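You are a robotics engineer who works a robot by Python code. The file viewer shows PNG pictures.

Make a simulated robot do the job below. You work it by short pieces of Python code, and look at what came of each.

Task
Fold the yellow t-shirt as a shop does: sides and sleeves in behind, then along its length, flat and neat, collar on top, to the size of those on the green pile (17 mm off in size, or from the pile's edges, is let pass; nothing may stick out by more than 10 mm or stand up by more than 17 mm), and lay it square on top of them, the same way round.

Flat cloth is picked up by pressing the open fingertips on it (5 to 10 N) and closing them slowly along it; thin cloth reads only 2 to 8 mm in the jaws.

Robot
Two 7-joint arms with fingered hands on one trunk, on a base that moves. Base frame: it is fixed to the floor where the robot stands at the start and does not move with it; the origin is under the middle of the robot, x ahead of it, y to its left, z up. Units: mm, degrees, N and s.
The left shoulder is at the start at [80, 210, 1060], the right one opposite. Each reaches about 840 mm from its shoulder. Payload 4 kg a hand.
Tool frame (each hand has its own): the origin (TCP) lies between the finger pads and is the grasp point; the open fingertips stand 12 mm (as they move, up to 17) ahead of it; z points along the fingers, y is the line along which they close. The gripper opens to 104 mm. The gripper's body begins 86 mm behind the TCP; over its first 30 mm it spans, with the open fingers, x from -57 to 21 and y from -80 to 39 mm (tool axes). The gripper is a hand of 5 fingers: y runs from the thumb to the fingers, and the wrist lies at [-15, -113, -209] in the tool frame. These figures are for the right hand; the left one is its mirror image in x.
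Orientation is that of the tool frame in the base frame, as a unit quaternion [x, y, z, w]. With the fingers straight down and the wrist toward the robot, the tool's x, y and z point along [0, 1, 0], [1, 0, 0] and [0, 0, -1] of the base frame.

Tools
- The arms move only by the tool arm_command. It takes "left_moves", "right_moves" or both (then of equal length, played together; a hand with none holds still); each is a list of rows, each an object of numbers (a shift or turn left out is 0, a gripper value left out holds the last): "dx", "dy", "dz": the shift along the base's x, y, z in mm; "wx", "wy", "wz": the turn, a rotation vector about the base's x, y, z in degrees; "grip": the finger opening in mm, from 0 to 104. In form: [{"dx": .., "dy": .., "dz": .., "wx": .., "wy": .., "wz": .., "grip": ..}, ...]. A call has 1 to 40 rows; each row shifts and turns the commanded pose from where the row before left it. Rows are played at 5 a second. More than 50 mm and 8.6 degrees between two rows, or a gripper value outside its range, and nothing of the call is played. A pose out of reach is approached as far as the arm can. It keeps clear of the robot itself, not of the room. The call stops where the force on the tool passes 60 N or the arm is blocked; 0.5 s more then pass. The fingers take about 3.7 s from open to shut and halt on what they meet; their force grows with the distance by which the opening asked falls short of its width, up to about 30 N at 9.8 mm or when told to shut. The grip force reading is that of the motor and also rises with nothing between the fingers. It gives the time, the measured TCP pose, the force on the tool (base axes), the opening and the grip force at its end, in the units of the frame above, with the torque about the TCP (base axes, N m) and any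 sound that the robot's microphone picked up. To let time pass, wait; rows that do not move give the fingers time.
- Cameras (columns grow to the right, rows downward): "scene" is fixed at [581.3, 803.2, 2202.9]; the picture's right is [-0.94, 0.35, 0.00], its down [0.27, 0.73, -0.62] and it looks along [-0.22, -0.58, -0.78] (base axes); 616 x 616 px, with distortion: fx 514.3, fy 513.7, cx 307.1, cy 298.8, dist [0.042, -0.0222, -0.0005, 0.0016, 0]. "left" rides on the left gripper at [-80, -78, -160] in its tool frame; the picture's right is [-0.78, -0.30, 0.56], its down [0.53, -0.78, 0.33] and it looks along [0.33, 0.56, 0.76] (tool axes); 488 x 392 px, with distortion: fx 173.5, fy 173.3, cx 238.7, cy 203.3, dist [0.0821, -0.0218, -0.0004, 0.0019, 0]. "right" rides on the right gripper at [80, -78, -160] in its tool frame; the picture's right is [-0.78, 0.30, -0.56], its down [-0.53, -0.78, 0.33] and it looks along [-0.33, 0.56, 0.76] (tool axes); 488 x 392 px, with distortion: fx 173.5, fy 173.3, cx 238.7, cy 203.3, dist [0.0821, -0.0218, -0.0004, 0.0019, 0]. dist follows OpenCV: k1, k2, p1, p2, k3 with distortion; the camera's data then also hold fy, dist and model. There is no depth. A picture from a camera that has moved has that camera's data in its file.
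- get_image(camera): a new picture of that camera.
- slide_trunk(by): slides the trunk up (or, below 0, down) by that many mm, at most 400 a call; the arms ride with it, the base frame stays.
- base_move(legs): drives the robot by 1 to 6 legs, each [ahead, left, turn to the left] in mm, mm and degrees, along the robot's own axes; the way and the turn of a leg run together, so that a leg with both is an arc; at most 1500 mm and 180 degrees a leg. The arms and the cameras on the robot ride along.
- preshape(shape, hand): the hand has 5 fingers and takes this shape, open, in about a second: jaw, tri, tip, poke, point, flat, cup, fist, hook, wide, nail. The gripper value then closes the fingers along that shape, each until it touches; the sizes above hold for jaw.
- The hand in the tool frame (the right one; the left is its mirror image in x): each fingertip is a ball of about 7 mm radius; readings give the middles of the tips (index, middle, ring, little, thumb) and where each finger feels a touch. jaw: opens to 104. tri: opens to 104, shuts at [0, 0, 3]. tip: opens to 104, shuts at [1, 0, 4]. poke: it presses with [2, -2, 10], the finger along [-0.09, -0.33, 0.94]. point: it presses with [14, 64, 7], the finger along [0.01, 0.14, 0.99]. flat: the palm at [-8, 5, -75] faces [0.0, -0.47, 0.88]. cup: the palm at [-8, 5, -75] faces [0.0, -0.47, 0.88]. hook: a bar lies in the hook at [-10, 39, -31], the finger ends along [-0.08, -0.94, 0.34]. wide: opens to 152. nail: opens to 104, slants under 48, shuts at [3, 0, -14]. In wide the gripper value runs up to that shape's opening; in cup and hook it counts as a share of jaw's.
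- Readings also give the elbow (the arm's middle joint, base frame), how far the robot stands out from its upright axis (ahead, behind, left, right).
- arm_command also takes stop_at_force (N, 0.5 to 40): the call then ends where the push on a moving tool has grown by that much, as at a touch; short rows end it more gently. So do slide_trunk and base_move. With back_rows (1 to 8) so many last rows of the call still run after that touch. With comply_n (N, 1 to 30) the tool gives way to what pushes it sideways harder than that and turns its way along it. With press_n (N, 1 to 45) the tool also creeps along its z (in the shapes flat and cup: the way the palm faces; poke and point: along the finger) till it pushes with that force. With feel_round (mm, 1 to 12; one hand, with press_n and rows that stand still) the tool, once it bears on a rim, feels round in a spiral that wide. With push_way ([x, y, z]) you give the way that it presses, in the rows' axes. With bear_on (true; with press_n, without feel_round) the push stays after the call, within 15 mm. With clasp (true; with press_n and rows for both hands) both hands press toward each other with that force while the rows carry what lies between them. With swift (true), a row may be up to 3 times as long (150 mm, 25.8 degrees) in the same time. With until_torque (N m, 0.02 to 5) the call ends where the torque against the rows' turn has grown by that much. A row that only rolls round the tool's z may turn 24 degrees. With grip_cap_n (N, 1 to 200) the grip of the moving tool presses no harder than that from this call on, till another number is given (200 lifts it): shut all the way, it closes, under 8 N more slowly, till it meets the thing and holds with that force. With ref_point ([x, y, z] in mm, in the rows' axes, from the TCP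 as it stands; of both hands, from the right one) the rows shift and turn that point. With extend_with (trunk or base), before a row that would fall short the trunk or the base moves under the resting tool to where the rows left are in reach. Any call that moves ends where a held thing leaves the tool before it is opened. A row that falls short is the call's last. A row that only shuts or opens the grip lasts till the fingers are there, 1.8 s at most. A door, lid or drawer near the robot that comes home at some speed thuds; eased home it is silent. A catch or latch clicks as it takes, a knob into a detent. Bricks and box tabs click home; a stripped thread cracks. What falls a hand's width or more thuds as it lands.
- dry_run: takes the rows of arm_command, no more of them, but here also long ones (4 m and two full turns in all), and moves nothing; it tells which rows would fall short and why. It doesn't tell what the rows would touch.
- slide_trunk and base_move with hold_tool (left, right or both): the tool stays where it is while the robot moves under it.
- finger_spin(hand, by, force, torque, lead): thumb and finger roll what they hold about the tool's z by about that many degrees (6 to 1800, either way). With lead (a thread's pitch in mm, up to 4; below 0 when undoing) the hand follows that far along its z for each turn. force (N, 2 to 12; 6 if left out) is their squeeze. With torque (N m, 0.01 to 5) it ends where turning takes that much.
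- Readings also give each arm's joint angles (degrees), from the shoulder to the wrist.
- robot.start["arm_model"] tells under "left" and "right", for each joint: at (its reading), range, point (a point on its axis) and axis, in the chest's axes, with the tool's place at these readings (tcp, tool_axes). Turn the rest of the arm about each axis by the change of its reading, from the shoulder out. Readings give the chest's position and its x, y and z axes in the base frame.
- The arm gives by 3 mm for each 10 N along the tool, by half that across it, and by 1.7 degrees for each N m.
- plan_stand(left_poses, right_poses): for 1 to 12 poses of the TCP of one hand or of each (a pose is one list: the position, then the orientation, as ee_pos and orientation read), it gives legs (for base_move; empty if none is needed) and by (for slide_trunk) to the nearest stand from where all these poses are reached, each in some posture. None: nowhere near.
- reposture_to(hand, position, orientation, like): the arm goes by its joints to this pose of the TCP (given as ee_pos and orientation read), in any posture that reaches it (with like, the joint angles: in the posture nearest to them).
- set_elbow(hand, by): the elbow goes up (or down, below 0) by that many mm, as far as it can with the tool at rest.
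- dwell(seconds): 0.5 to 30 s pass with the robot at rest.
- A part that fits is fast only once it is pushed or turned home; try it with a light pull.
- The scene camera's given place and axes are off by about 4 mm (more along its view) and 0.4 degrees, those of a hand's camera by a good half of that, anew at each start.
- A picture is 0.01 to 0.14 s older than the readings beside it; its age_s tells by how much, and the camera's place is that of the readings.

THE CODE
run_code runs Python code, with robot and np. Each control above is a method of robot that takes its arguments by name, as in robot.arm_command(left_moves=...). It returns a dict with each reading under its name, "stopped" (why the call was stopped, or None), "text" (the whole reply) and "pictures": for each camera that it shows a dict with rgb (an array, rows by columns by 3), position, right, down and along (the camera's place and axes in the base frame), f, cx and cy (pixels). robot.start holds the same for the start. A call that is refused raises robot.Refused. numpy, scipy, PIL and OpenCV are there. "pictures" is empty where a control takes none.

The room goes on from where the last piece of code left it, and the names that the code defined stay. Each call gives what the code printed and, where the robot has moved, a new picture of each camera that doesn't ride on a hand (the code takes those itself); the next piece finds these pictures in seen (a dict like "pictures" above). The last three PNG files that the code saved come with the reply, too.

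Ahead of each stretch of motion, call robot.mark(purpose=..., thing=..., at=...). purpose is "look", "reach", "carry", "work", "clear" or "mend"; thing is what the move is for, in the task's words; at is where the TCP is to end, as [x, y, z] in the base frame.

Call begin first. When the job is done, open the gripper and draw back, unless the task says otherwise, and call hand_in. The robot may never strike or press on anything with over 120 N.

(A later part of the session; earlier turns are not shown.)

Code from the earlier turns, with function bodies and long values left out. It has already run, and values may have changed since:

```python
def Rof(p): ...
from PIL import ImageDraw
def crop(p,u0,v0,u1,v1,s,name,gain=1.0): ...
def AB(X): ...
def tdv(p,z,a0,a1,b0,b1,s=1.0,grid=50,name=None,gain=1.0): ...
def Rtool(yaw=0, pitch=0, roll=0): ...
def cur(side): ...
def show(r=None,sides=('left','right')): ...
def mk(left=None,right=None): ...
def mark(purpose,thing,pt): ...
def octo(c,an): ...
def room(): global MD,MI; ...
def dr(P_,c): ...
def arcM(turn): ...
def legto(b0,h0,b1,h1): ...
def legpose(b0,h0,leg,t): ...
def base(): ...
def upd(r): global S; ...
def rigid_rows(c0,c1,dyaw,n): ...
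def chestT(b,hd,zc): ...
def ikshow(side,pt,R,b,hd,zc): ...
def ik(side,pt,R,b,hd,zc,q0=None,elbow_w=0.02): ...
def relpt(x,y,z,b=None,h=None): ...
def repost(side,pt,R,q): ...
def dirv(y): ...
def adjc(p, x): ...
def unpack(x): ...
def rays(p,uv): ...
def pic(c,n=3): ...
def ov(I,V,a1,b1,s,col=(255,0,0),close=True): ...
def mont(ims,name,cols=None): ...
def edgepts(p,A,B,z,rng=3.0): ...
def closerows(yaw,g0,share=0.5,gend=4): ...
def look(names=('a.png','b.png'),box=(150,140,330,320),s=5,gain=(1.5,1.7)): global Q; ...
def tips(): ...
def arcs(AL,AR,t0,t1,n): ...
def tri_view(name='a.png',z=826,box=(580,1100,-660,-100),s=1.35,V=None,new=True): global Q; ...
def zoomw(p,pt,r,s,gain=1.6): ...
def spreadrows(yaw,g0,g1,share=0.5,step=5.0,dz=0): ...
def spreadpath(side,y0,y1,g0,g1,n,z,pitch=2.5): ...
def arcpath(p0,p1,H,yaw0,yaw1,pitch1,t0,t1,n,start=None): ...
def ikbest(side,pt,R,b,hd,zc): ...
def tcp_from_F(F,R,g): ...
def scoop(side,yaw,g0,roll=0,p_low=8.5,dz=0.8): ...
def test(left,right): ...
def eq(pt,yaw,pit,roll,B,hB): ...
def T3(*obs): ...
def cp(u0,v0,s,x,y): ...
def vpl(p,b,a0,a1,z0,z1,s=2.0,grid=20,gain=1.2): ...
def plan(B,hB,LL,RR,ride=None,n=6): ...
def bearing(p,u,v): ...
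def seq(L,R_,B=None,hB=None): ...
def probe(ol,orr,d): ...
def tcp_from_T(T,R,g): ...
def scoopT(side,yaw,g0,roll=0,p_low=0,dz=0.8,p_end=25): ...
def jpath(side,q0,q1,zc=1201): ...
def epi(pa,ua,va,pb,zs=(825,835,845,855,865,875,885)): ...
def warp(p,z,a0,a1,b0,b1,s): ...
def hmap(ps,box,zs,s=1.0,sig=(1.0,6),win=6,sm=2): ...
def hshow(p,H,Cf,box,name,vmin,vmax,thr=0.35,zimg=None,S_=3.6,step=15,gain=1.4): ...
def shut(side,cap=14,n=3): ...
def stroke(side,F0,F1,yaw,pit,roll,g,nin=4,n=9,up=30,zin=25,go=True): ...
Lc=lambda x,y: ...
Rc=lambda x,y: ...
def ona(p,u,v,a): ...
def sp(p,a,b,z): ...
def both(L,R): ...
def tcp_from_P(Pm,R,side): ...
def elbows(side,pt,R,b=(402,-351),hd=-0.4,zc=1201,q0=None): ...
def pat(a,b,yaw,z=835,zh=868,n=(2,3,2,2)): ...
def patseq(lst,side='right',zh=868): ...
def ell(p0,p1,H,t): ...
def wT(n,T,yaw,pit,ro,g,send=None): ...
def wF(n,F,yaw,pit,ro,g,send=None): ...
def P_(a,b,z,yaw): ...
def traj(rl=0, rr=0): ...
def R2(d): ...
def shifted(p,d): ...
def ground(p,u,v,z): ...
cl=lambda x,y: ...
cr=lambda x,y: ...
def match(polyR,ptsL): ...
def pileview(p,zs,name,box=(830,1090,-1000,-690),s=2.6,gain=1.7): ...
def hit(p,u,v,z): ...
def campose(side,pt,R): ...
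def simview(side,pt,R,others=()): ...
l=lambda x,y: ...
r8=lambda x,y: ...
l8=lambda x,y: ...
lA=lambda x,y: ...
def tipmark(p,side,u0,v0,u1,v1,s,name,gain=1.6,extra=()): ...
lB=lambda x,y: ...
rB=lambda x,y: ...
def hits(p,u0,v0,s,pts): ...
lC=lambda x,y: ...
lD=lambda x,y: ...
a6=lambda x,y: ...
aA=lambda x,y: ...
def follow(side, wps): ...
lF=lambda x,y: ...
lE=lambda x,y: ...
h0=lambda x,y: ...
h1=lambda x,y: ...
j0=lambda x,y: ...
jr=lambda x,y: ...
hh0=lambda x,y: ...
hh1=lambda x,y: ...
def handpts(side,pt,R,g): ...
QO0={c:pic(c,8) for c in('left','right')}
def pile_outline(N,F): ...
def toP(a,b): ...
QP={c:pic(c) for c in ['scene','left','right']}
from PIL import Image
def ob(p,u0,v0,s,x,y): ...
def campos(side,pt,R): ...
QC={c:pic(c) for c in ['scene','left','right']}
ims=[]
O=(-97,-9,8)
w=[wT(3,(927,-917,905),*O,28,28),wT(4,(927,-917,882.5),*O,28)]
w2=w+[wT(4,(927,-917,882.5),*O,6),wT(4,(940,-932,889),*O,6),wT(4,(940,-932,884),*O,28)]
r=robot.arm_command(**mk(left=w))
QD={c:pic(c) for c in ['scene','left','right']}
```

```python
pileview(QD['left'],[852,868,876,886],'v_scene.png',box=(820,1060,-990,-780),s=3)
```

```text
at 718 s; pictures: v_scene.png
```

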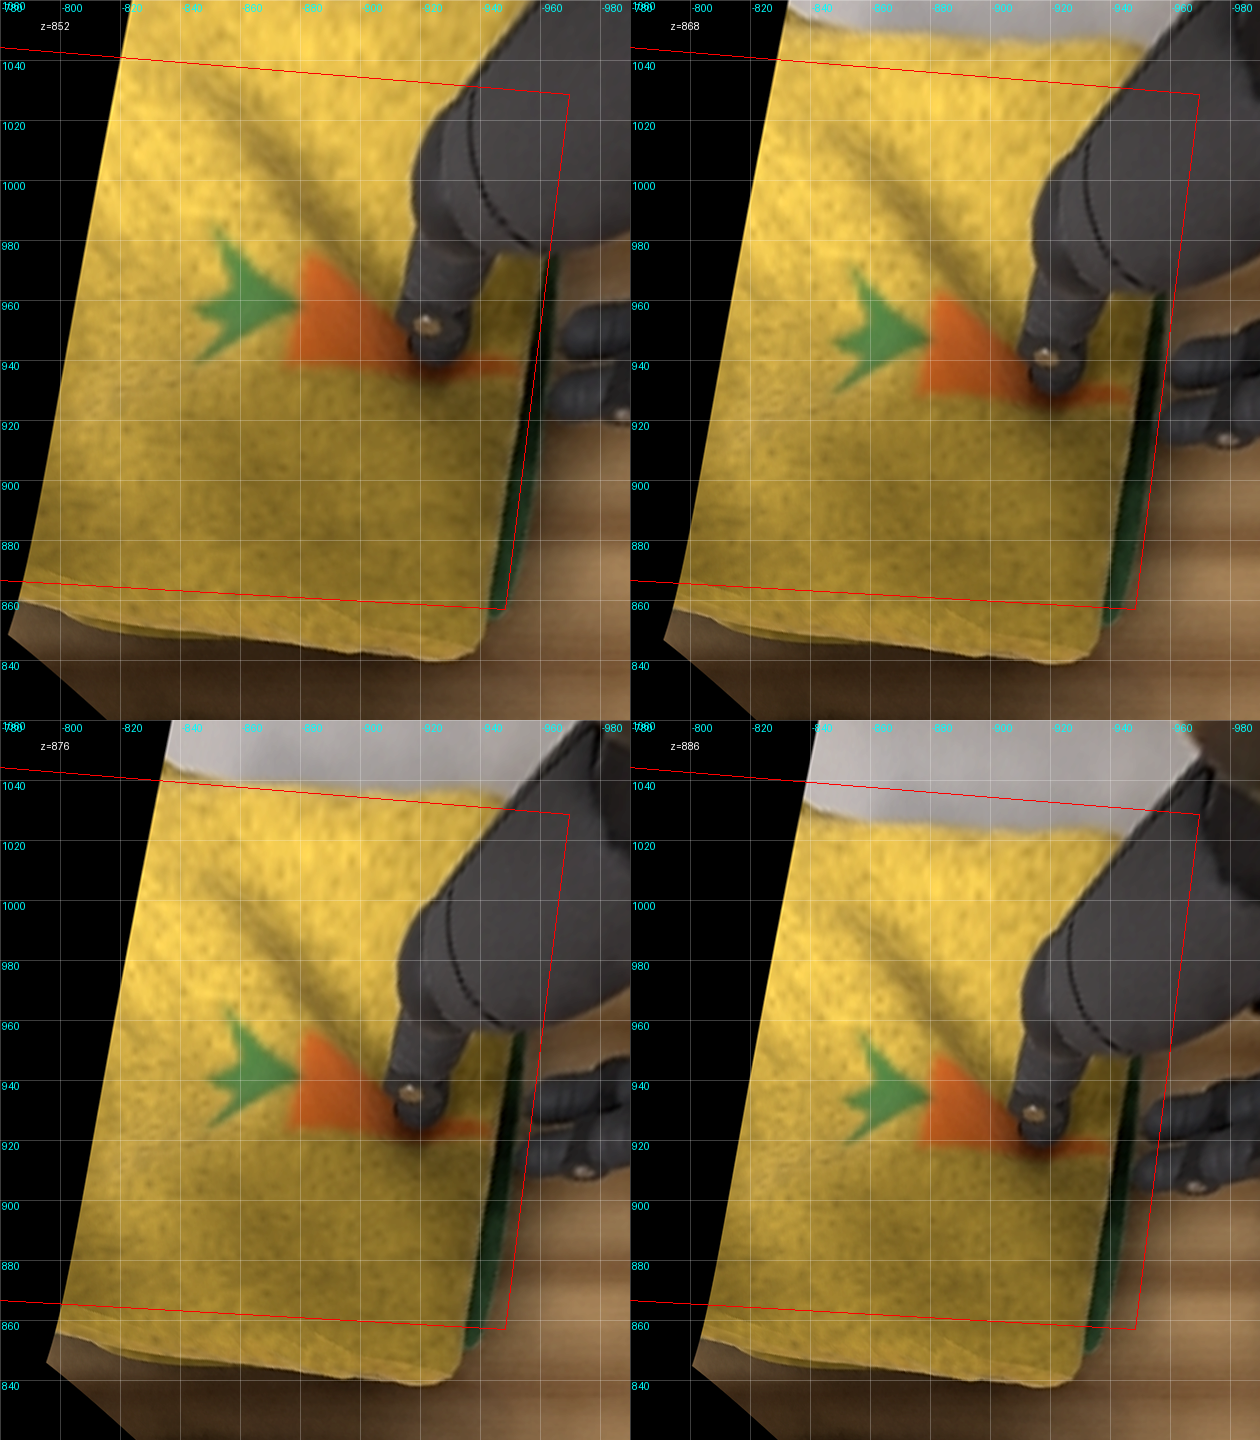

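```python
w=[wT(1,(927,-917,880.5),*O,27),wT(5,(927,-917,880),*O,6,0),(2,None,None)]
mark('work','fold edge of the yellow t-shirt',w[1][1])
r=robot.arm_command(**mk(left=w)); show(r,('left',)); tips()
QE={c:pic(c) for c in ['scene','left','right']}
tipmark(QE['left'],'left',170,150,420,392,4,'v_left.png',1.7)
crop(QE['right'],165,230,315,385,7,'v_right.png',1.9)
```

```text
left_moves 8 max step 2.8 0.5
stopped: None t 720.8
left tcp [ 927.3 -926.7  880.8] z_ax [ 0.16  0.13 -0.98] y_ax [-0.1  -0.98 -0.15] F [-1.7 -1.6  0.7] open 0.0 gf 13.9 elbow [ 872. -555. 1182.] q [-2.1, 85.2, -106.5, 37.2, 104.0, -46.9, -24.1]
base [ 436. -491.] -38.1 chest z 1201.0
left [[-7.9, 0.9, 3.4], [9.9, 4.6, 4.2], [24.6, -6.3, -63.6], [36.3, -7.8, -69.4], [2.7, -6.8, 4.7]] None
right [[9.4, 34.9, 4.5], [-9.2, 35.0, 4.4], [-25.8, -7.3, -54.0], [-35.8, -8.3, -61.1], [-0.4, -35.9, 2.8]] None
at 721 s; pictures: scene, v_left.png, v_right.png
```

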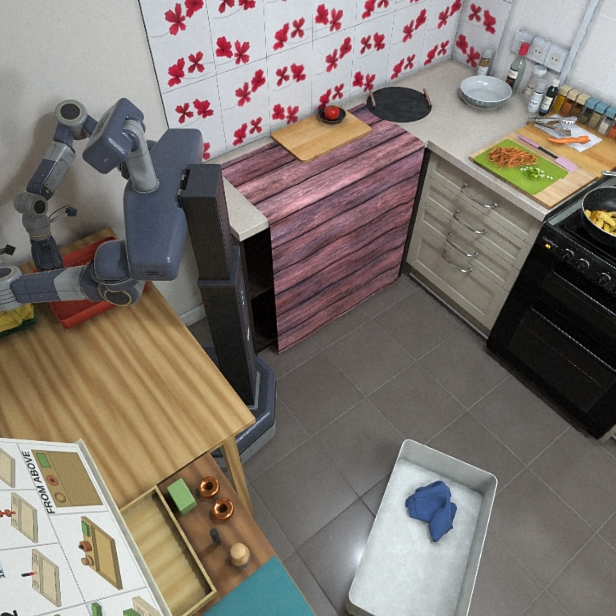

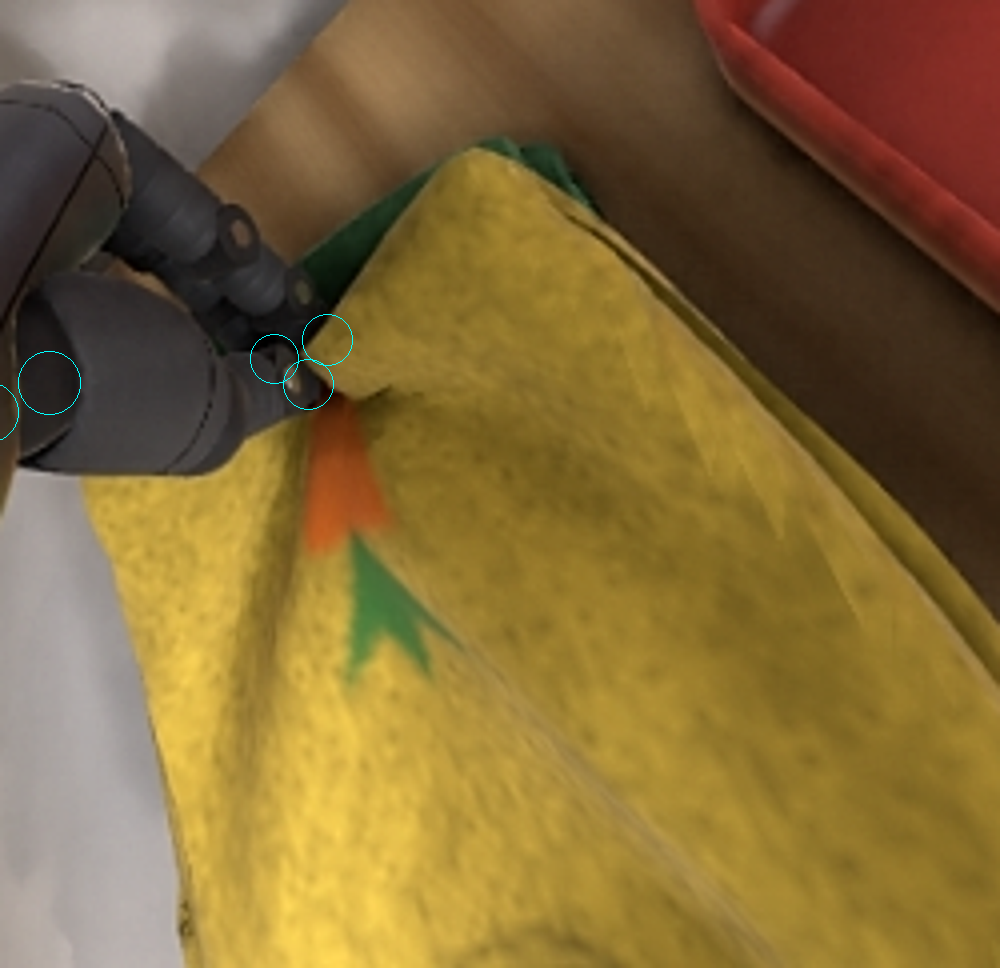

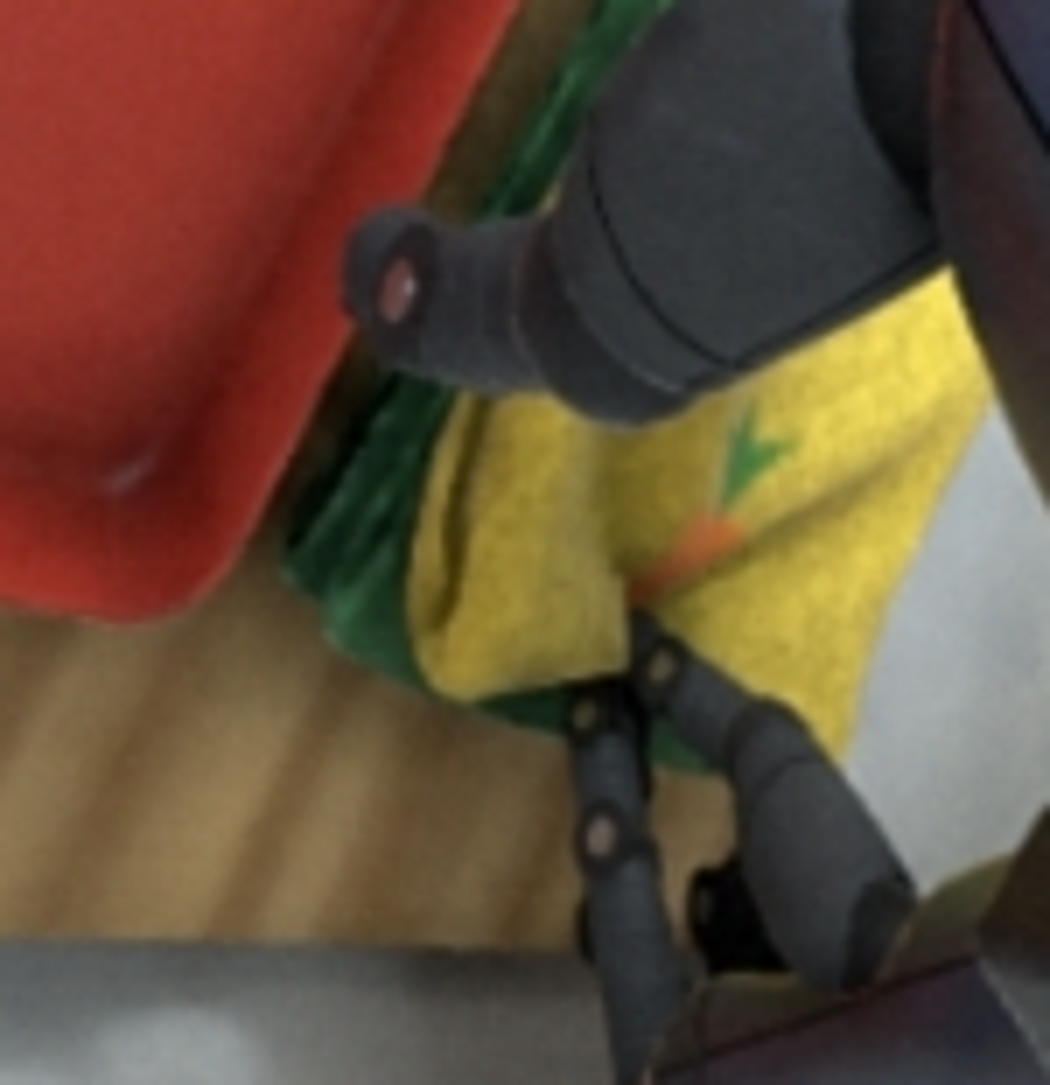

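```python
p,R=cur('left')
w=[(1,p+[0.5,-0.5,3],R),(5,p+[11,-13,3],R)]
mark('work','yellow t-shirt',w[-1][1])
r=robot.arm_command(**mk(left=w)); show(r,('left',)); tips()
QF={c:pic(c) for c in ['scene','left','right']}
tipmark(QF['left'],'left',170,150,420,392,4,'v_left.png',1.7)
mont([Image.fromarray(np.clip(q['right']['rgb'][190:350,190:320]*1.9,0,255).astype(np.uint8)).resize((520,640),Image.BICUBIC) for q in (QC,QE,QF)],'v_right.png',3)
mont([Image.fromarray(np.clip(q['scene']['rgb'][290:345,0:55]*1.3,0,255).astype(np.uint8)).resize((495,495),Image.BICUBIC) for q in (QC,QE,QF)],'v_scene.png',3)
```

```text
left_moves 6 max step 5.0 0.0
stopped: None t 723.1
left tcp [ 938.6 -939.4  883.3] z_ax [ 0.16  0.13 -0.98] y_ax [-0.1  -0.98 -0.15] F [-1.6 -1.  -1.3] open 0.0 gf 14.2 elbow [ 860. -570. 1174.] q [-5.9, 83.9, -103.6, 28.5, 105.6, -49.3, -29.9]
base [ 436. -491.] -38.1 chest z 1201.0
left [[-8.9, 0.5, 4.3], [9.9, 4.6, 4.2], [24.7, -3.5, -65.0], [36.8, -5.6, -69.5], [2.7, -6.8, 4.7]] None
right [[9.4, 34.9, 4.5], [-9.2, 35.0, 4.4], [-25.8, -7.3, -54.0], [-35.8, -8.3, -61.1], [-0.4, -35.9, 2.8]] None
at 723 s; pictures: scene, v_left.png, v_right.png, v_scene.png
```

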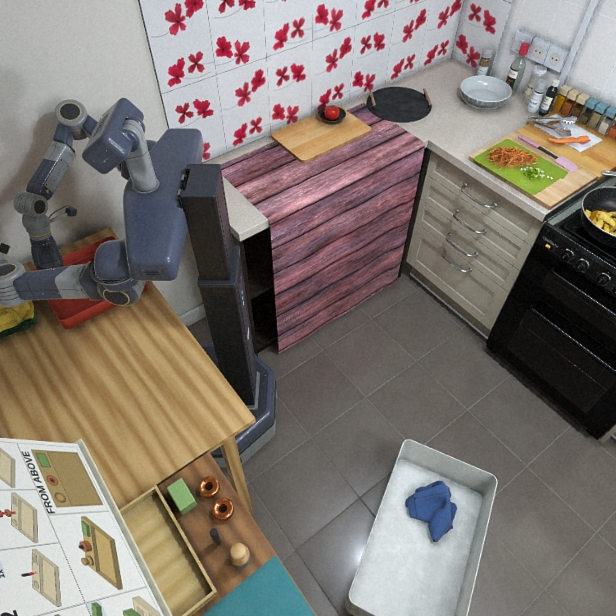

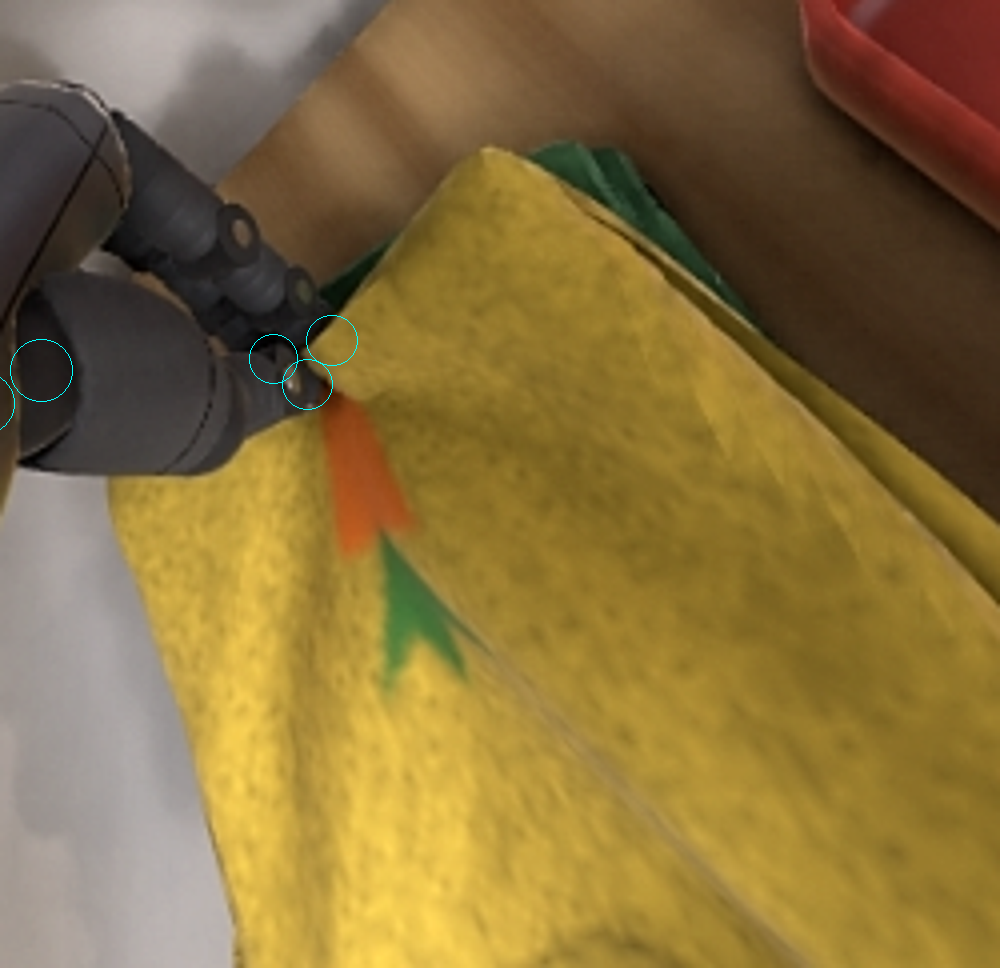

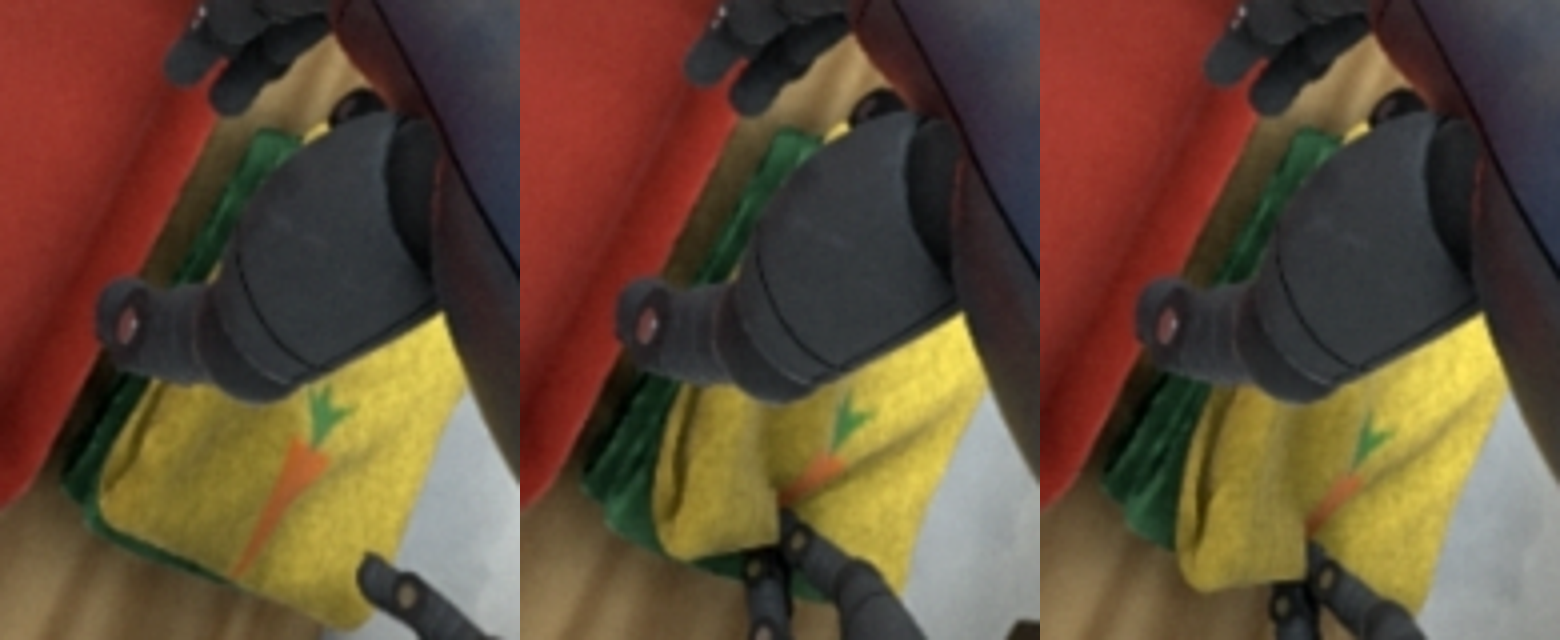

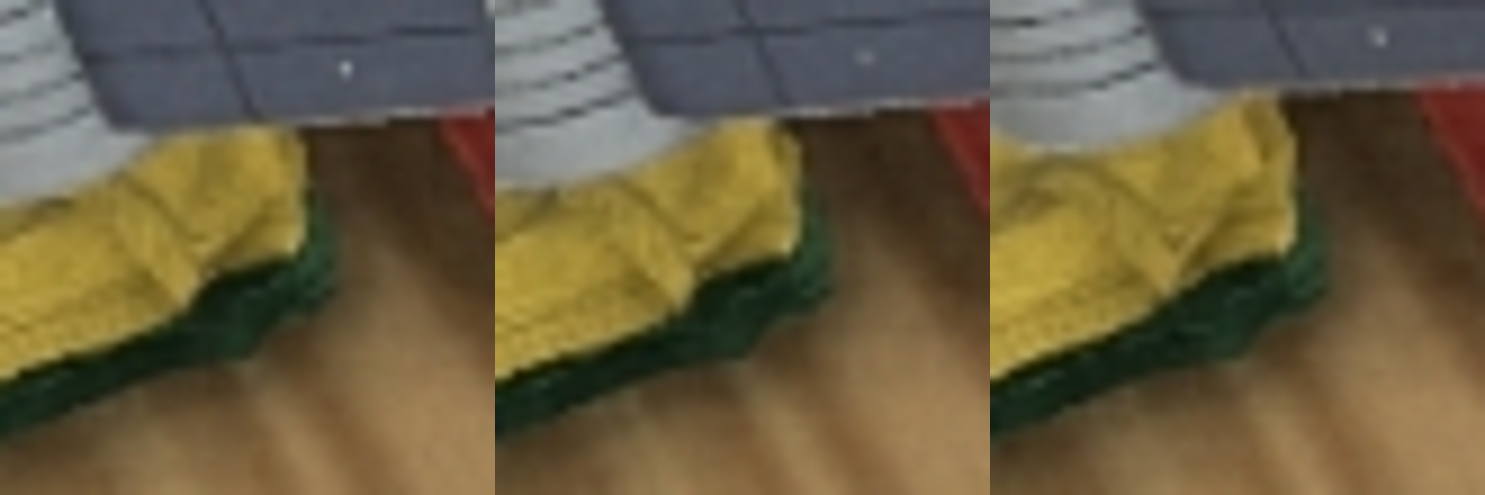

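```python
import linecache
p,R=cur('left'); PIN0=p.copy()
w=[(5,p+[-1,-11,0],Rtool(-97,-6,8))]
test(w,None)
mark('work','yellow t-shirt',w[-1][1])
r=robot.arm_command(**mk(left=w)); show(r,('left',)); tips()
QG={c:pic(c,6) for c in ['scene','left','right']}
tipmark(QG['left'],'left',170,150,420,392,4,'v_left.png',1.7)
mont([Image.fromarray(np.clip(q['right']['rgb'][190:350,190:320]*1.9,0,255).astype(np.uint8)).resize((520,640),Image.BICUBIC) for q in (QE,QF,QG)],'v_right.png',3)
def scn(qs,name='v_scene.png',z=876):
    ims=[tdv(q['scene'],z,840,990,-830,-690,3.6,grid=20,gain=1.3) for q in qs]; mont(ims,name,3)
scn((QC,QF,QG))
```

```text
left_moves 5 max step 2.7 0.5
every row is in reach

left_moves 5 max step 2.7 0.5
stopped: None t 728.1
left tcp [ 937.8 -950.1  883.7] z_ax [ 0.15  0.09 -0.98] y_ax [-0.1  -0.99 -0.11] F [-0.6 -0.  -1.2] open 0.0 gf 14.2 elbow [ 858. -571. 1169.] q [-6.3, 83.1, -102.1, 27.5, 105.9, -47.2, -31.1]
base [ 436. -491.] -38.1 chest z 1201.0
left [[-8.9, 0.5, 4.3], [9.9, 4.6, 4.2], [24.7, -3.5, -65.0], [36.8, -5.6, -69.5], [2.7, -6.8, 4.7]] None
right [[9.4, 34.9, 4.5], [-9.2, 35.0, 4.4], [-25.8, -7.3, -54.0], [-35.8, -8.3, -61.1], [-0.4, -35.9, 2.8]] None
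at 728 s; pictures: scene, v_left.png, v_right.png, v_scene.png
```

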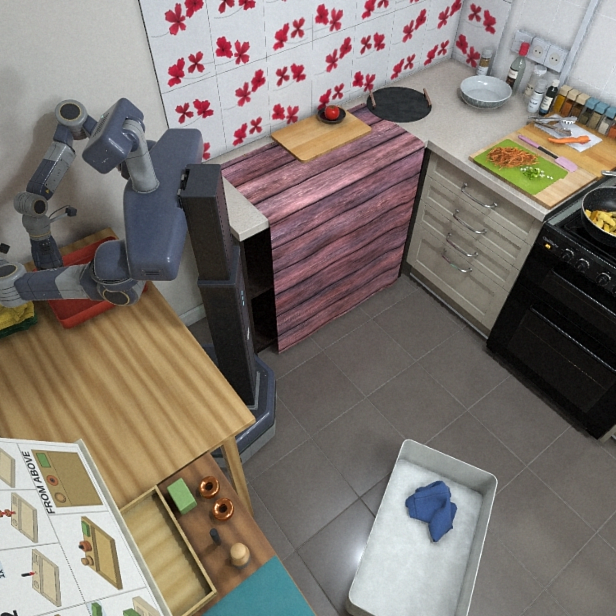

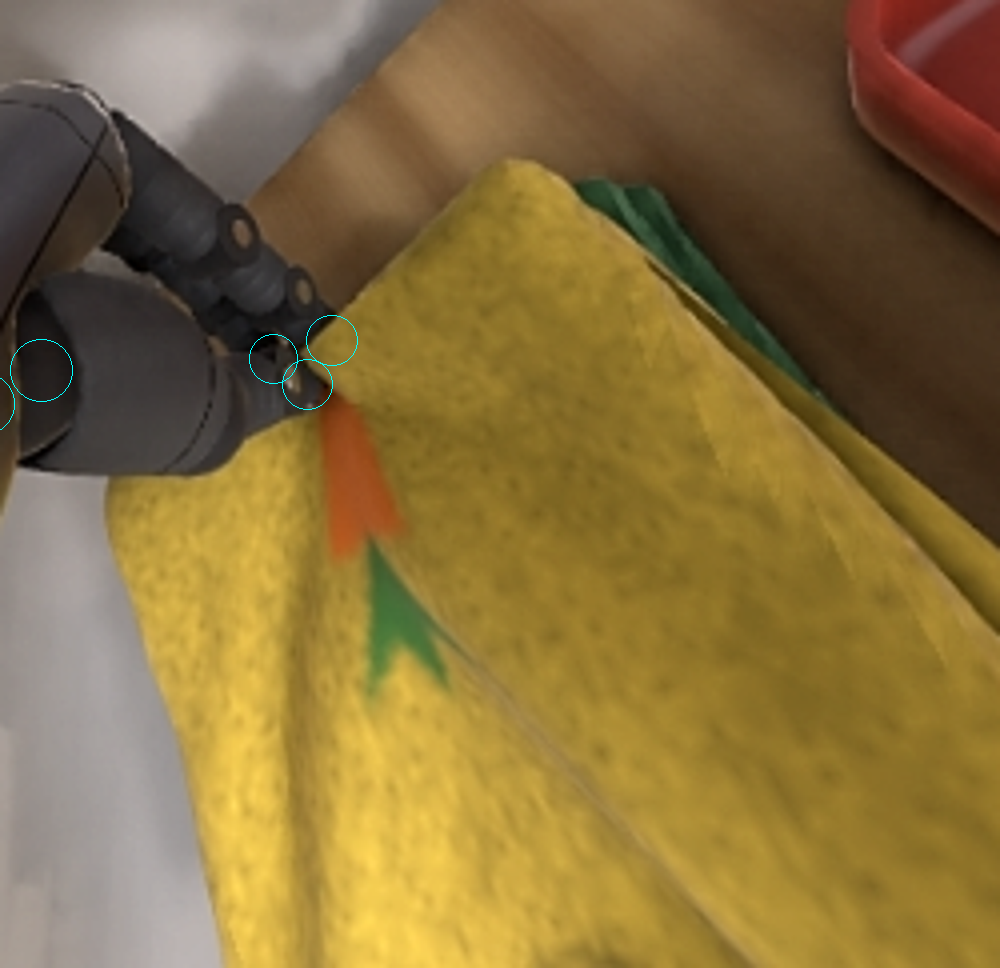

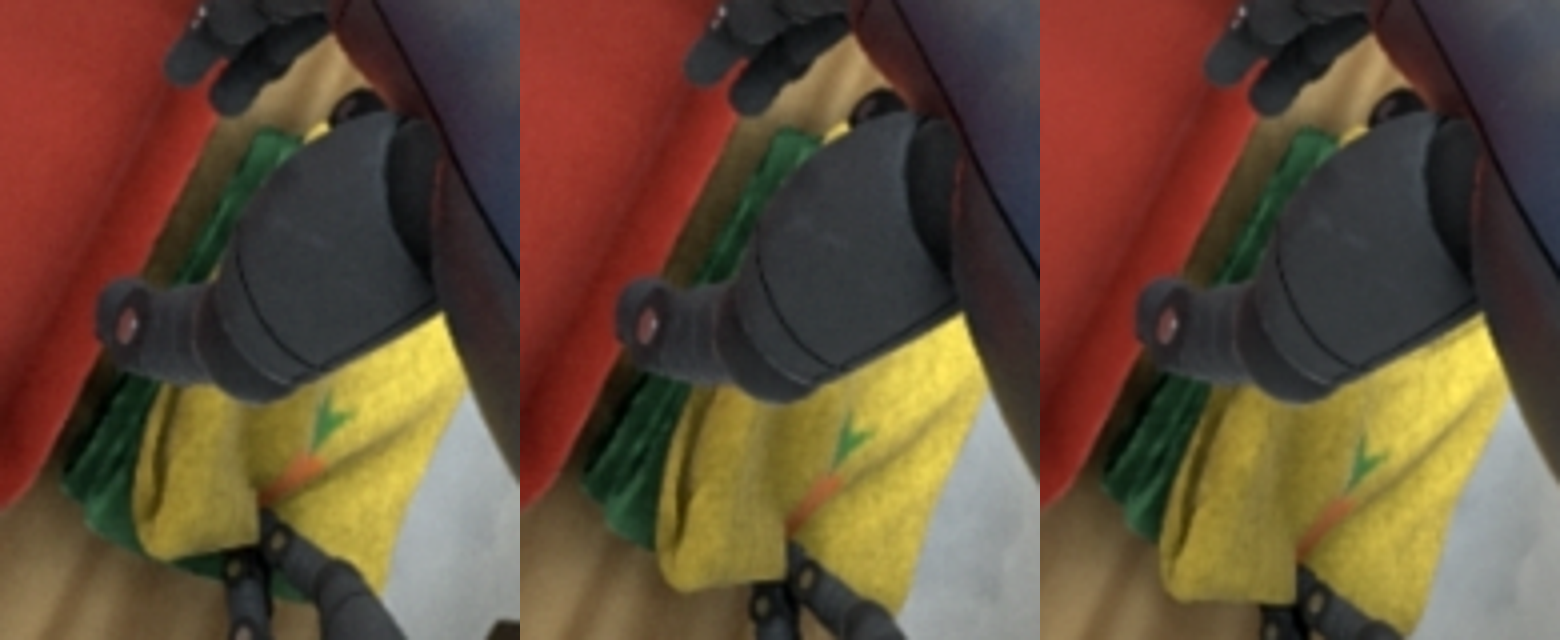

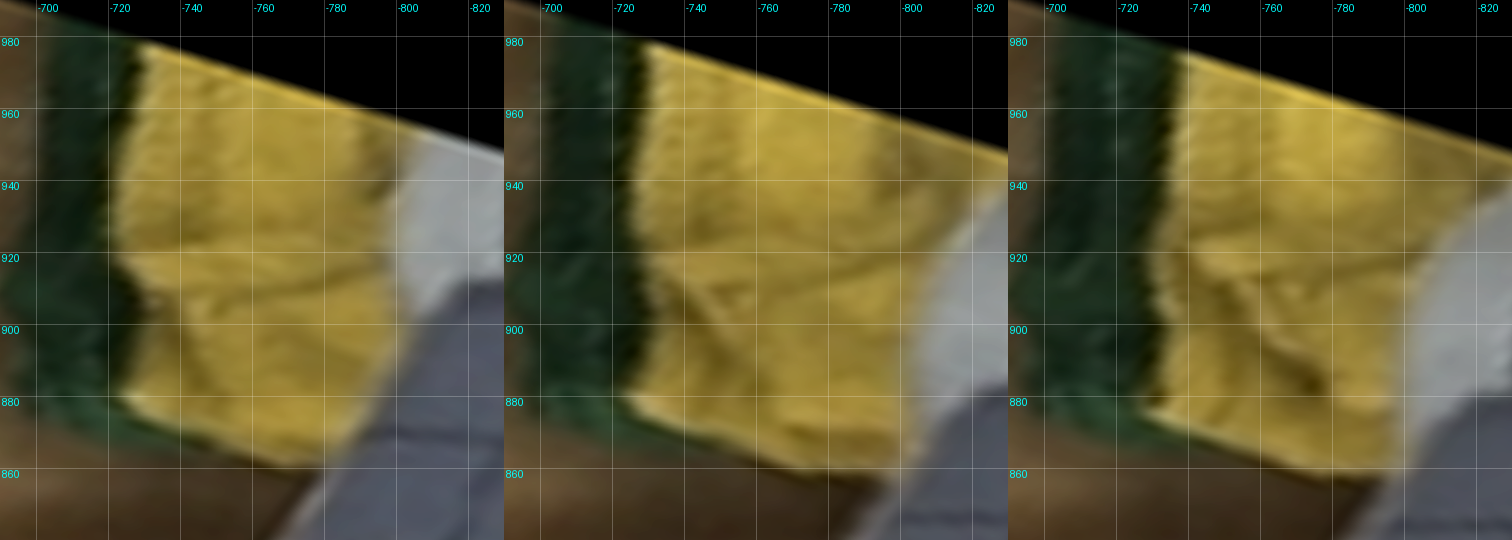

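```python
p,R=cur('left')
w=[(7,p+[0.5,17,0],Rtool(-97,-6,8))]
mark('work','yellow t-shirt',w[-1][1])
r=robot.arm_command(**mk(left=w)); show(r,('left',)); tips()
QH={c:pic(c,6) for c in ['scene','left','right']}
tipmark(QH['left'],'left',170,150,420,392,4,'v_left.png',1.7)
mont([Image.fromarray(np.clip(q['right']['rgb'][190:350,190:320]*1.9,0,255).astype(np.uint8)).resize((520,640),Image.BICUBIC) for q in (QE,QG,QH)],'v_right.png',3)
scn((QC,QG,QH))
```

```text
left_moves 7 max step 3.0 0.0
stopped: None t 729.8
left tcp [ 938.2 -933.1  884.3] z_ax [ 0.15  0.09 -0.98] y_ax [-0.1  -0.99 -0.11] F [-0.1  0.  -2.1] open 0.0 gf 14.3 elbow [ 874. -551. 1175.] q [-1.4, 84.1, -103.5, 35.6, 103.7, -45.8, -27.1]
base [ 436. -491.] -38.1 chest z 1201.0
left [[-8.9, 0.5, 4.3], [9.9, 4.6, 4.2], [24.7, -3.5, -65.0], [36.8, -5.6, -69.5], [2.7, -6.8, 4.7]] None
right [[9.4, 34.9, 4.5], [-9.2, 35.0, 4.4], [-25.8, -7.3, -54.0], [-35.8, -8.3, -61.1], [-0.4, -35.9, 2.8]] None
at 730 s; pictures: scene, v_left.png, v_right.png, v_scene.png
```

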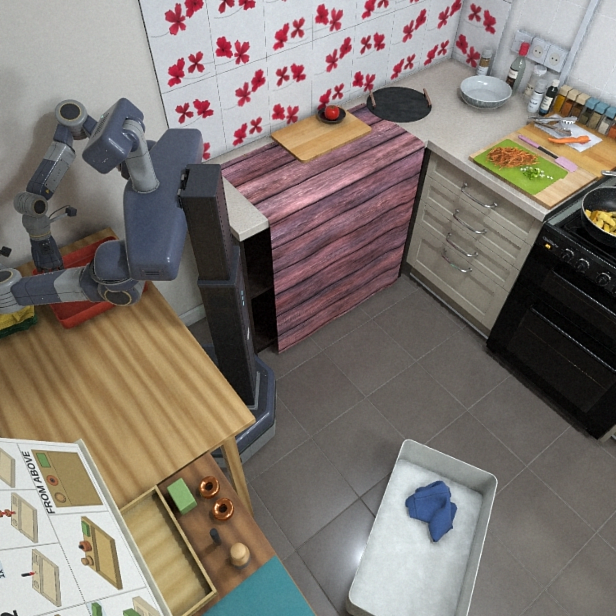

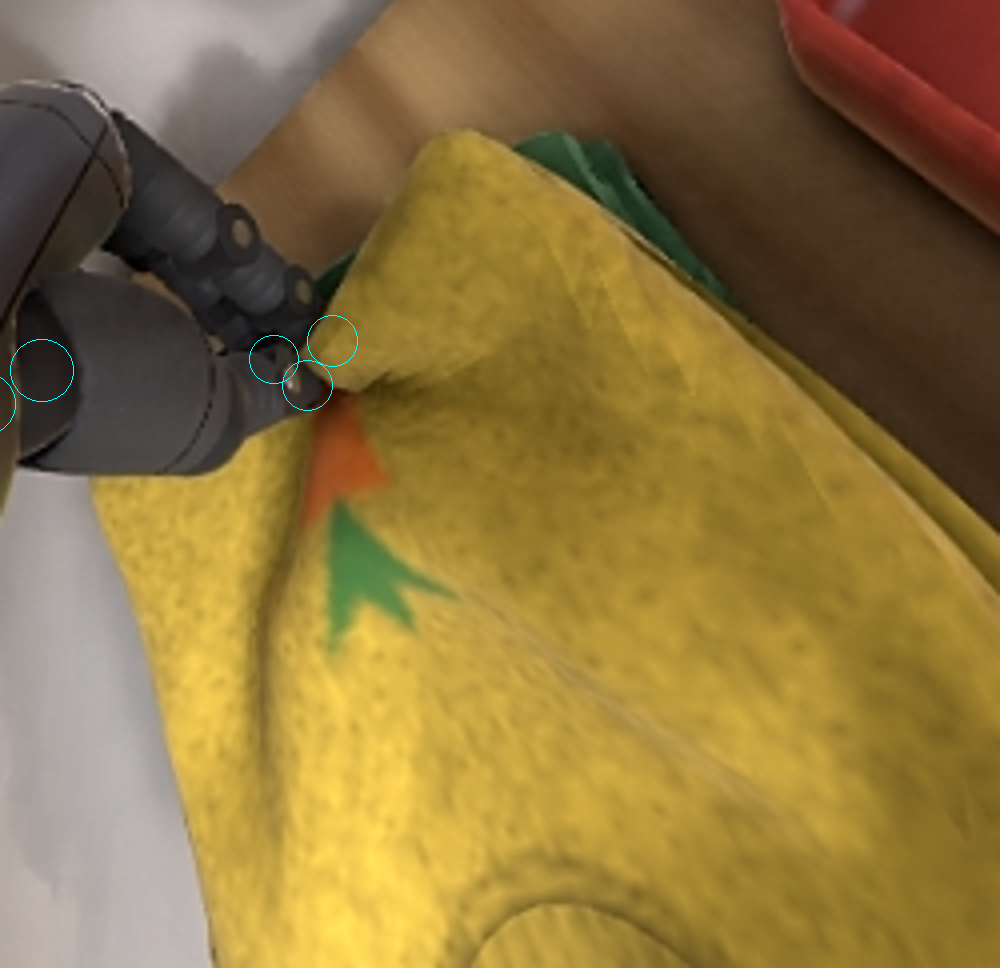

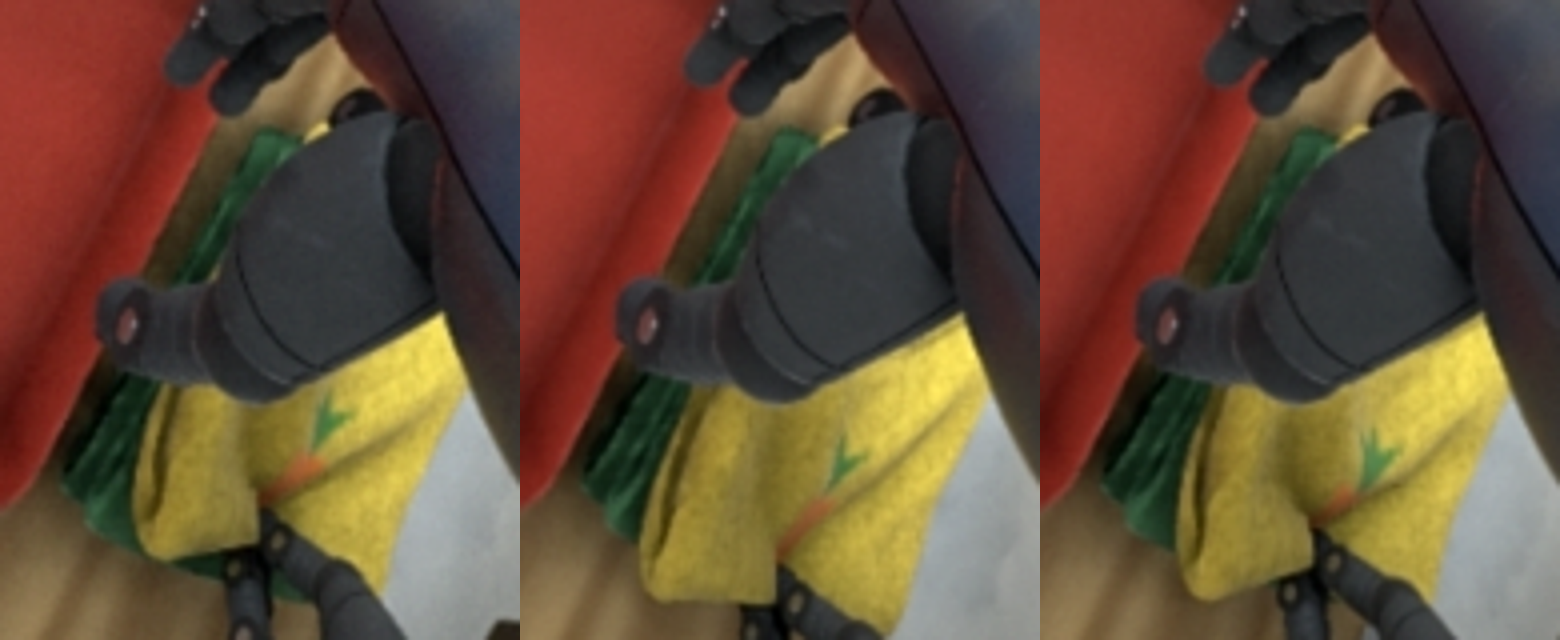

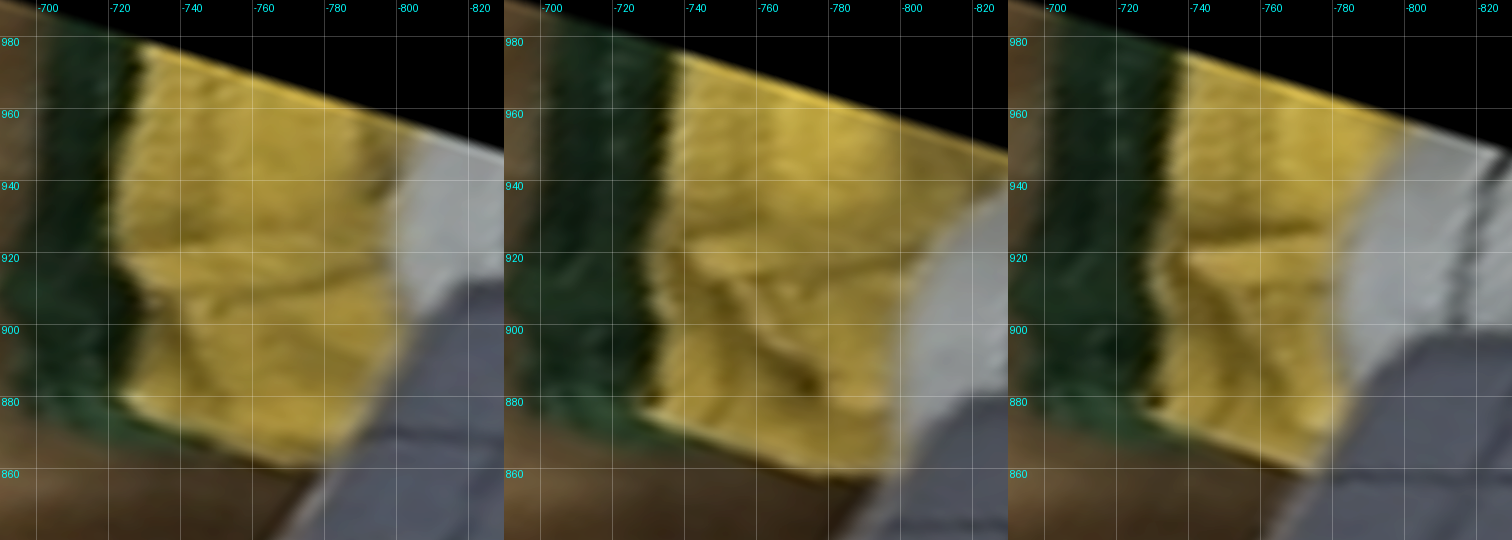

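```python
p,R=cur('left')
w=[(9,(937,-962,884),Rtool(-97,-3,8))]
test(w,None); print(handpts('left',w[-1][1],w[-1][2],0).round().tolist())
mark('work','yellow t-shirt',w[-1][1])
r=robot.arm_command(**mk(left=w)); show(r,('left',)); tips()
QI={c:pic(c,6) for c in ['scene','left','right']}
tipmark(QI['left'],'left',170,150,420,392,4,'v_left.png',1.7)
mont([Image.fromarray(np.clip(q['right']['rgb'][190:350,190:320]*1.9,0,255).astype(np.uint8)).resize((520,640),Image.BICUBIC) for q in (QC,QG,QI)],'v_right.png',3)
scn((QC,QG,QI))
```

```text
left_moves 9 max step 4.0 0.4
every row is in reach

[[946.0, -970.0, 881.0, 7.0], [928.0, -968.0, 878.0, 7.0], [942.0, -994.0, 909.0, 11.0], [958.0, -994.0, 914.0, 10.0], [973.0, -989.0, 927.0, 9.0], [973.0, -995.0, 959.0, 10.0], [981.0, -982.0, 971.0, 0.0], [980.0, -953.0, 1002.0, 0.0], [938.0, -955.0, 881.0, 7.0], [938.0, -943.0, 897.0, 11.0], [943.0, -923.0, 947.0, 22.0], [935.0, -859.0, 1099.0, 48.0]]
left_moves 9 max step 4.0 0.4
stopped: None t 732.9
left tcp [ 936.9 -962.3  883.5] z_ax [ 0.14  0.03 -0.99] y_ax [-0.12 -0.99 -0.05] F [ 1.8  1.3 -1. ] open 0.0 gf 13.9 elbow [ 856. -573. 1161.] q [-6.9, 81.7, -98.8, 25.8, 105.9, -45.3, -34.3]
base [ 436. -491.] -38.1 chest z 1201.0
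left [[-8.9, 0.5, 4.3], [9.9, 4.6, 4.2], [24.7, -3.5, -65.0], [36.8, -5.6, -69.5], [2.7, -6.8, 4.7]] None
right [[9.4, 34.9, 4.5], [-9.2, 35.0, 4.4], [-25.8, -7.3, -54.0], [-35.8, -8.3, -61.1], [-0.4, -35.9, 2.8]] None
at 733 s; pictures: scene, v_left.png, v_right.png, v_scene.png
```

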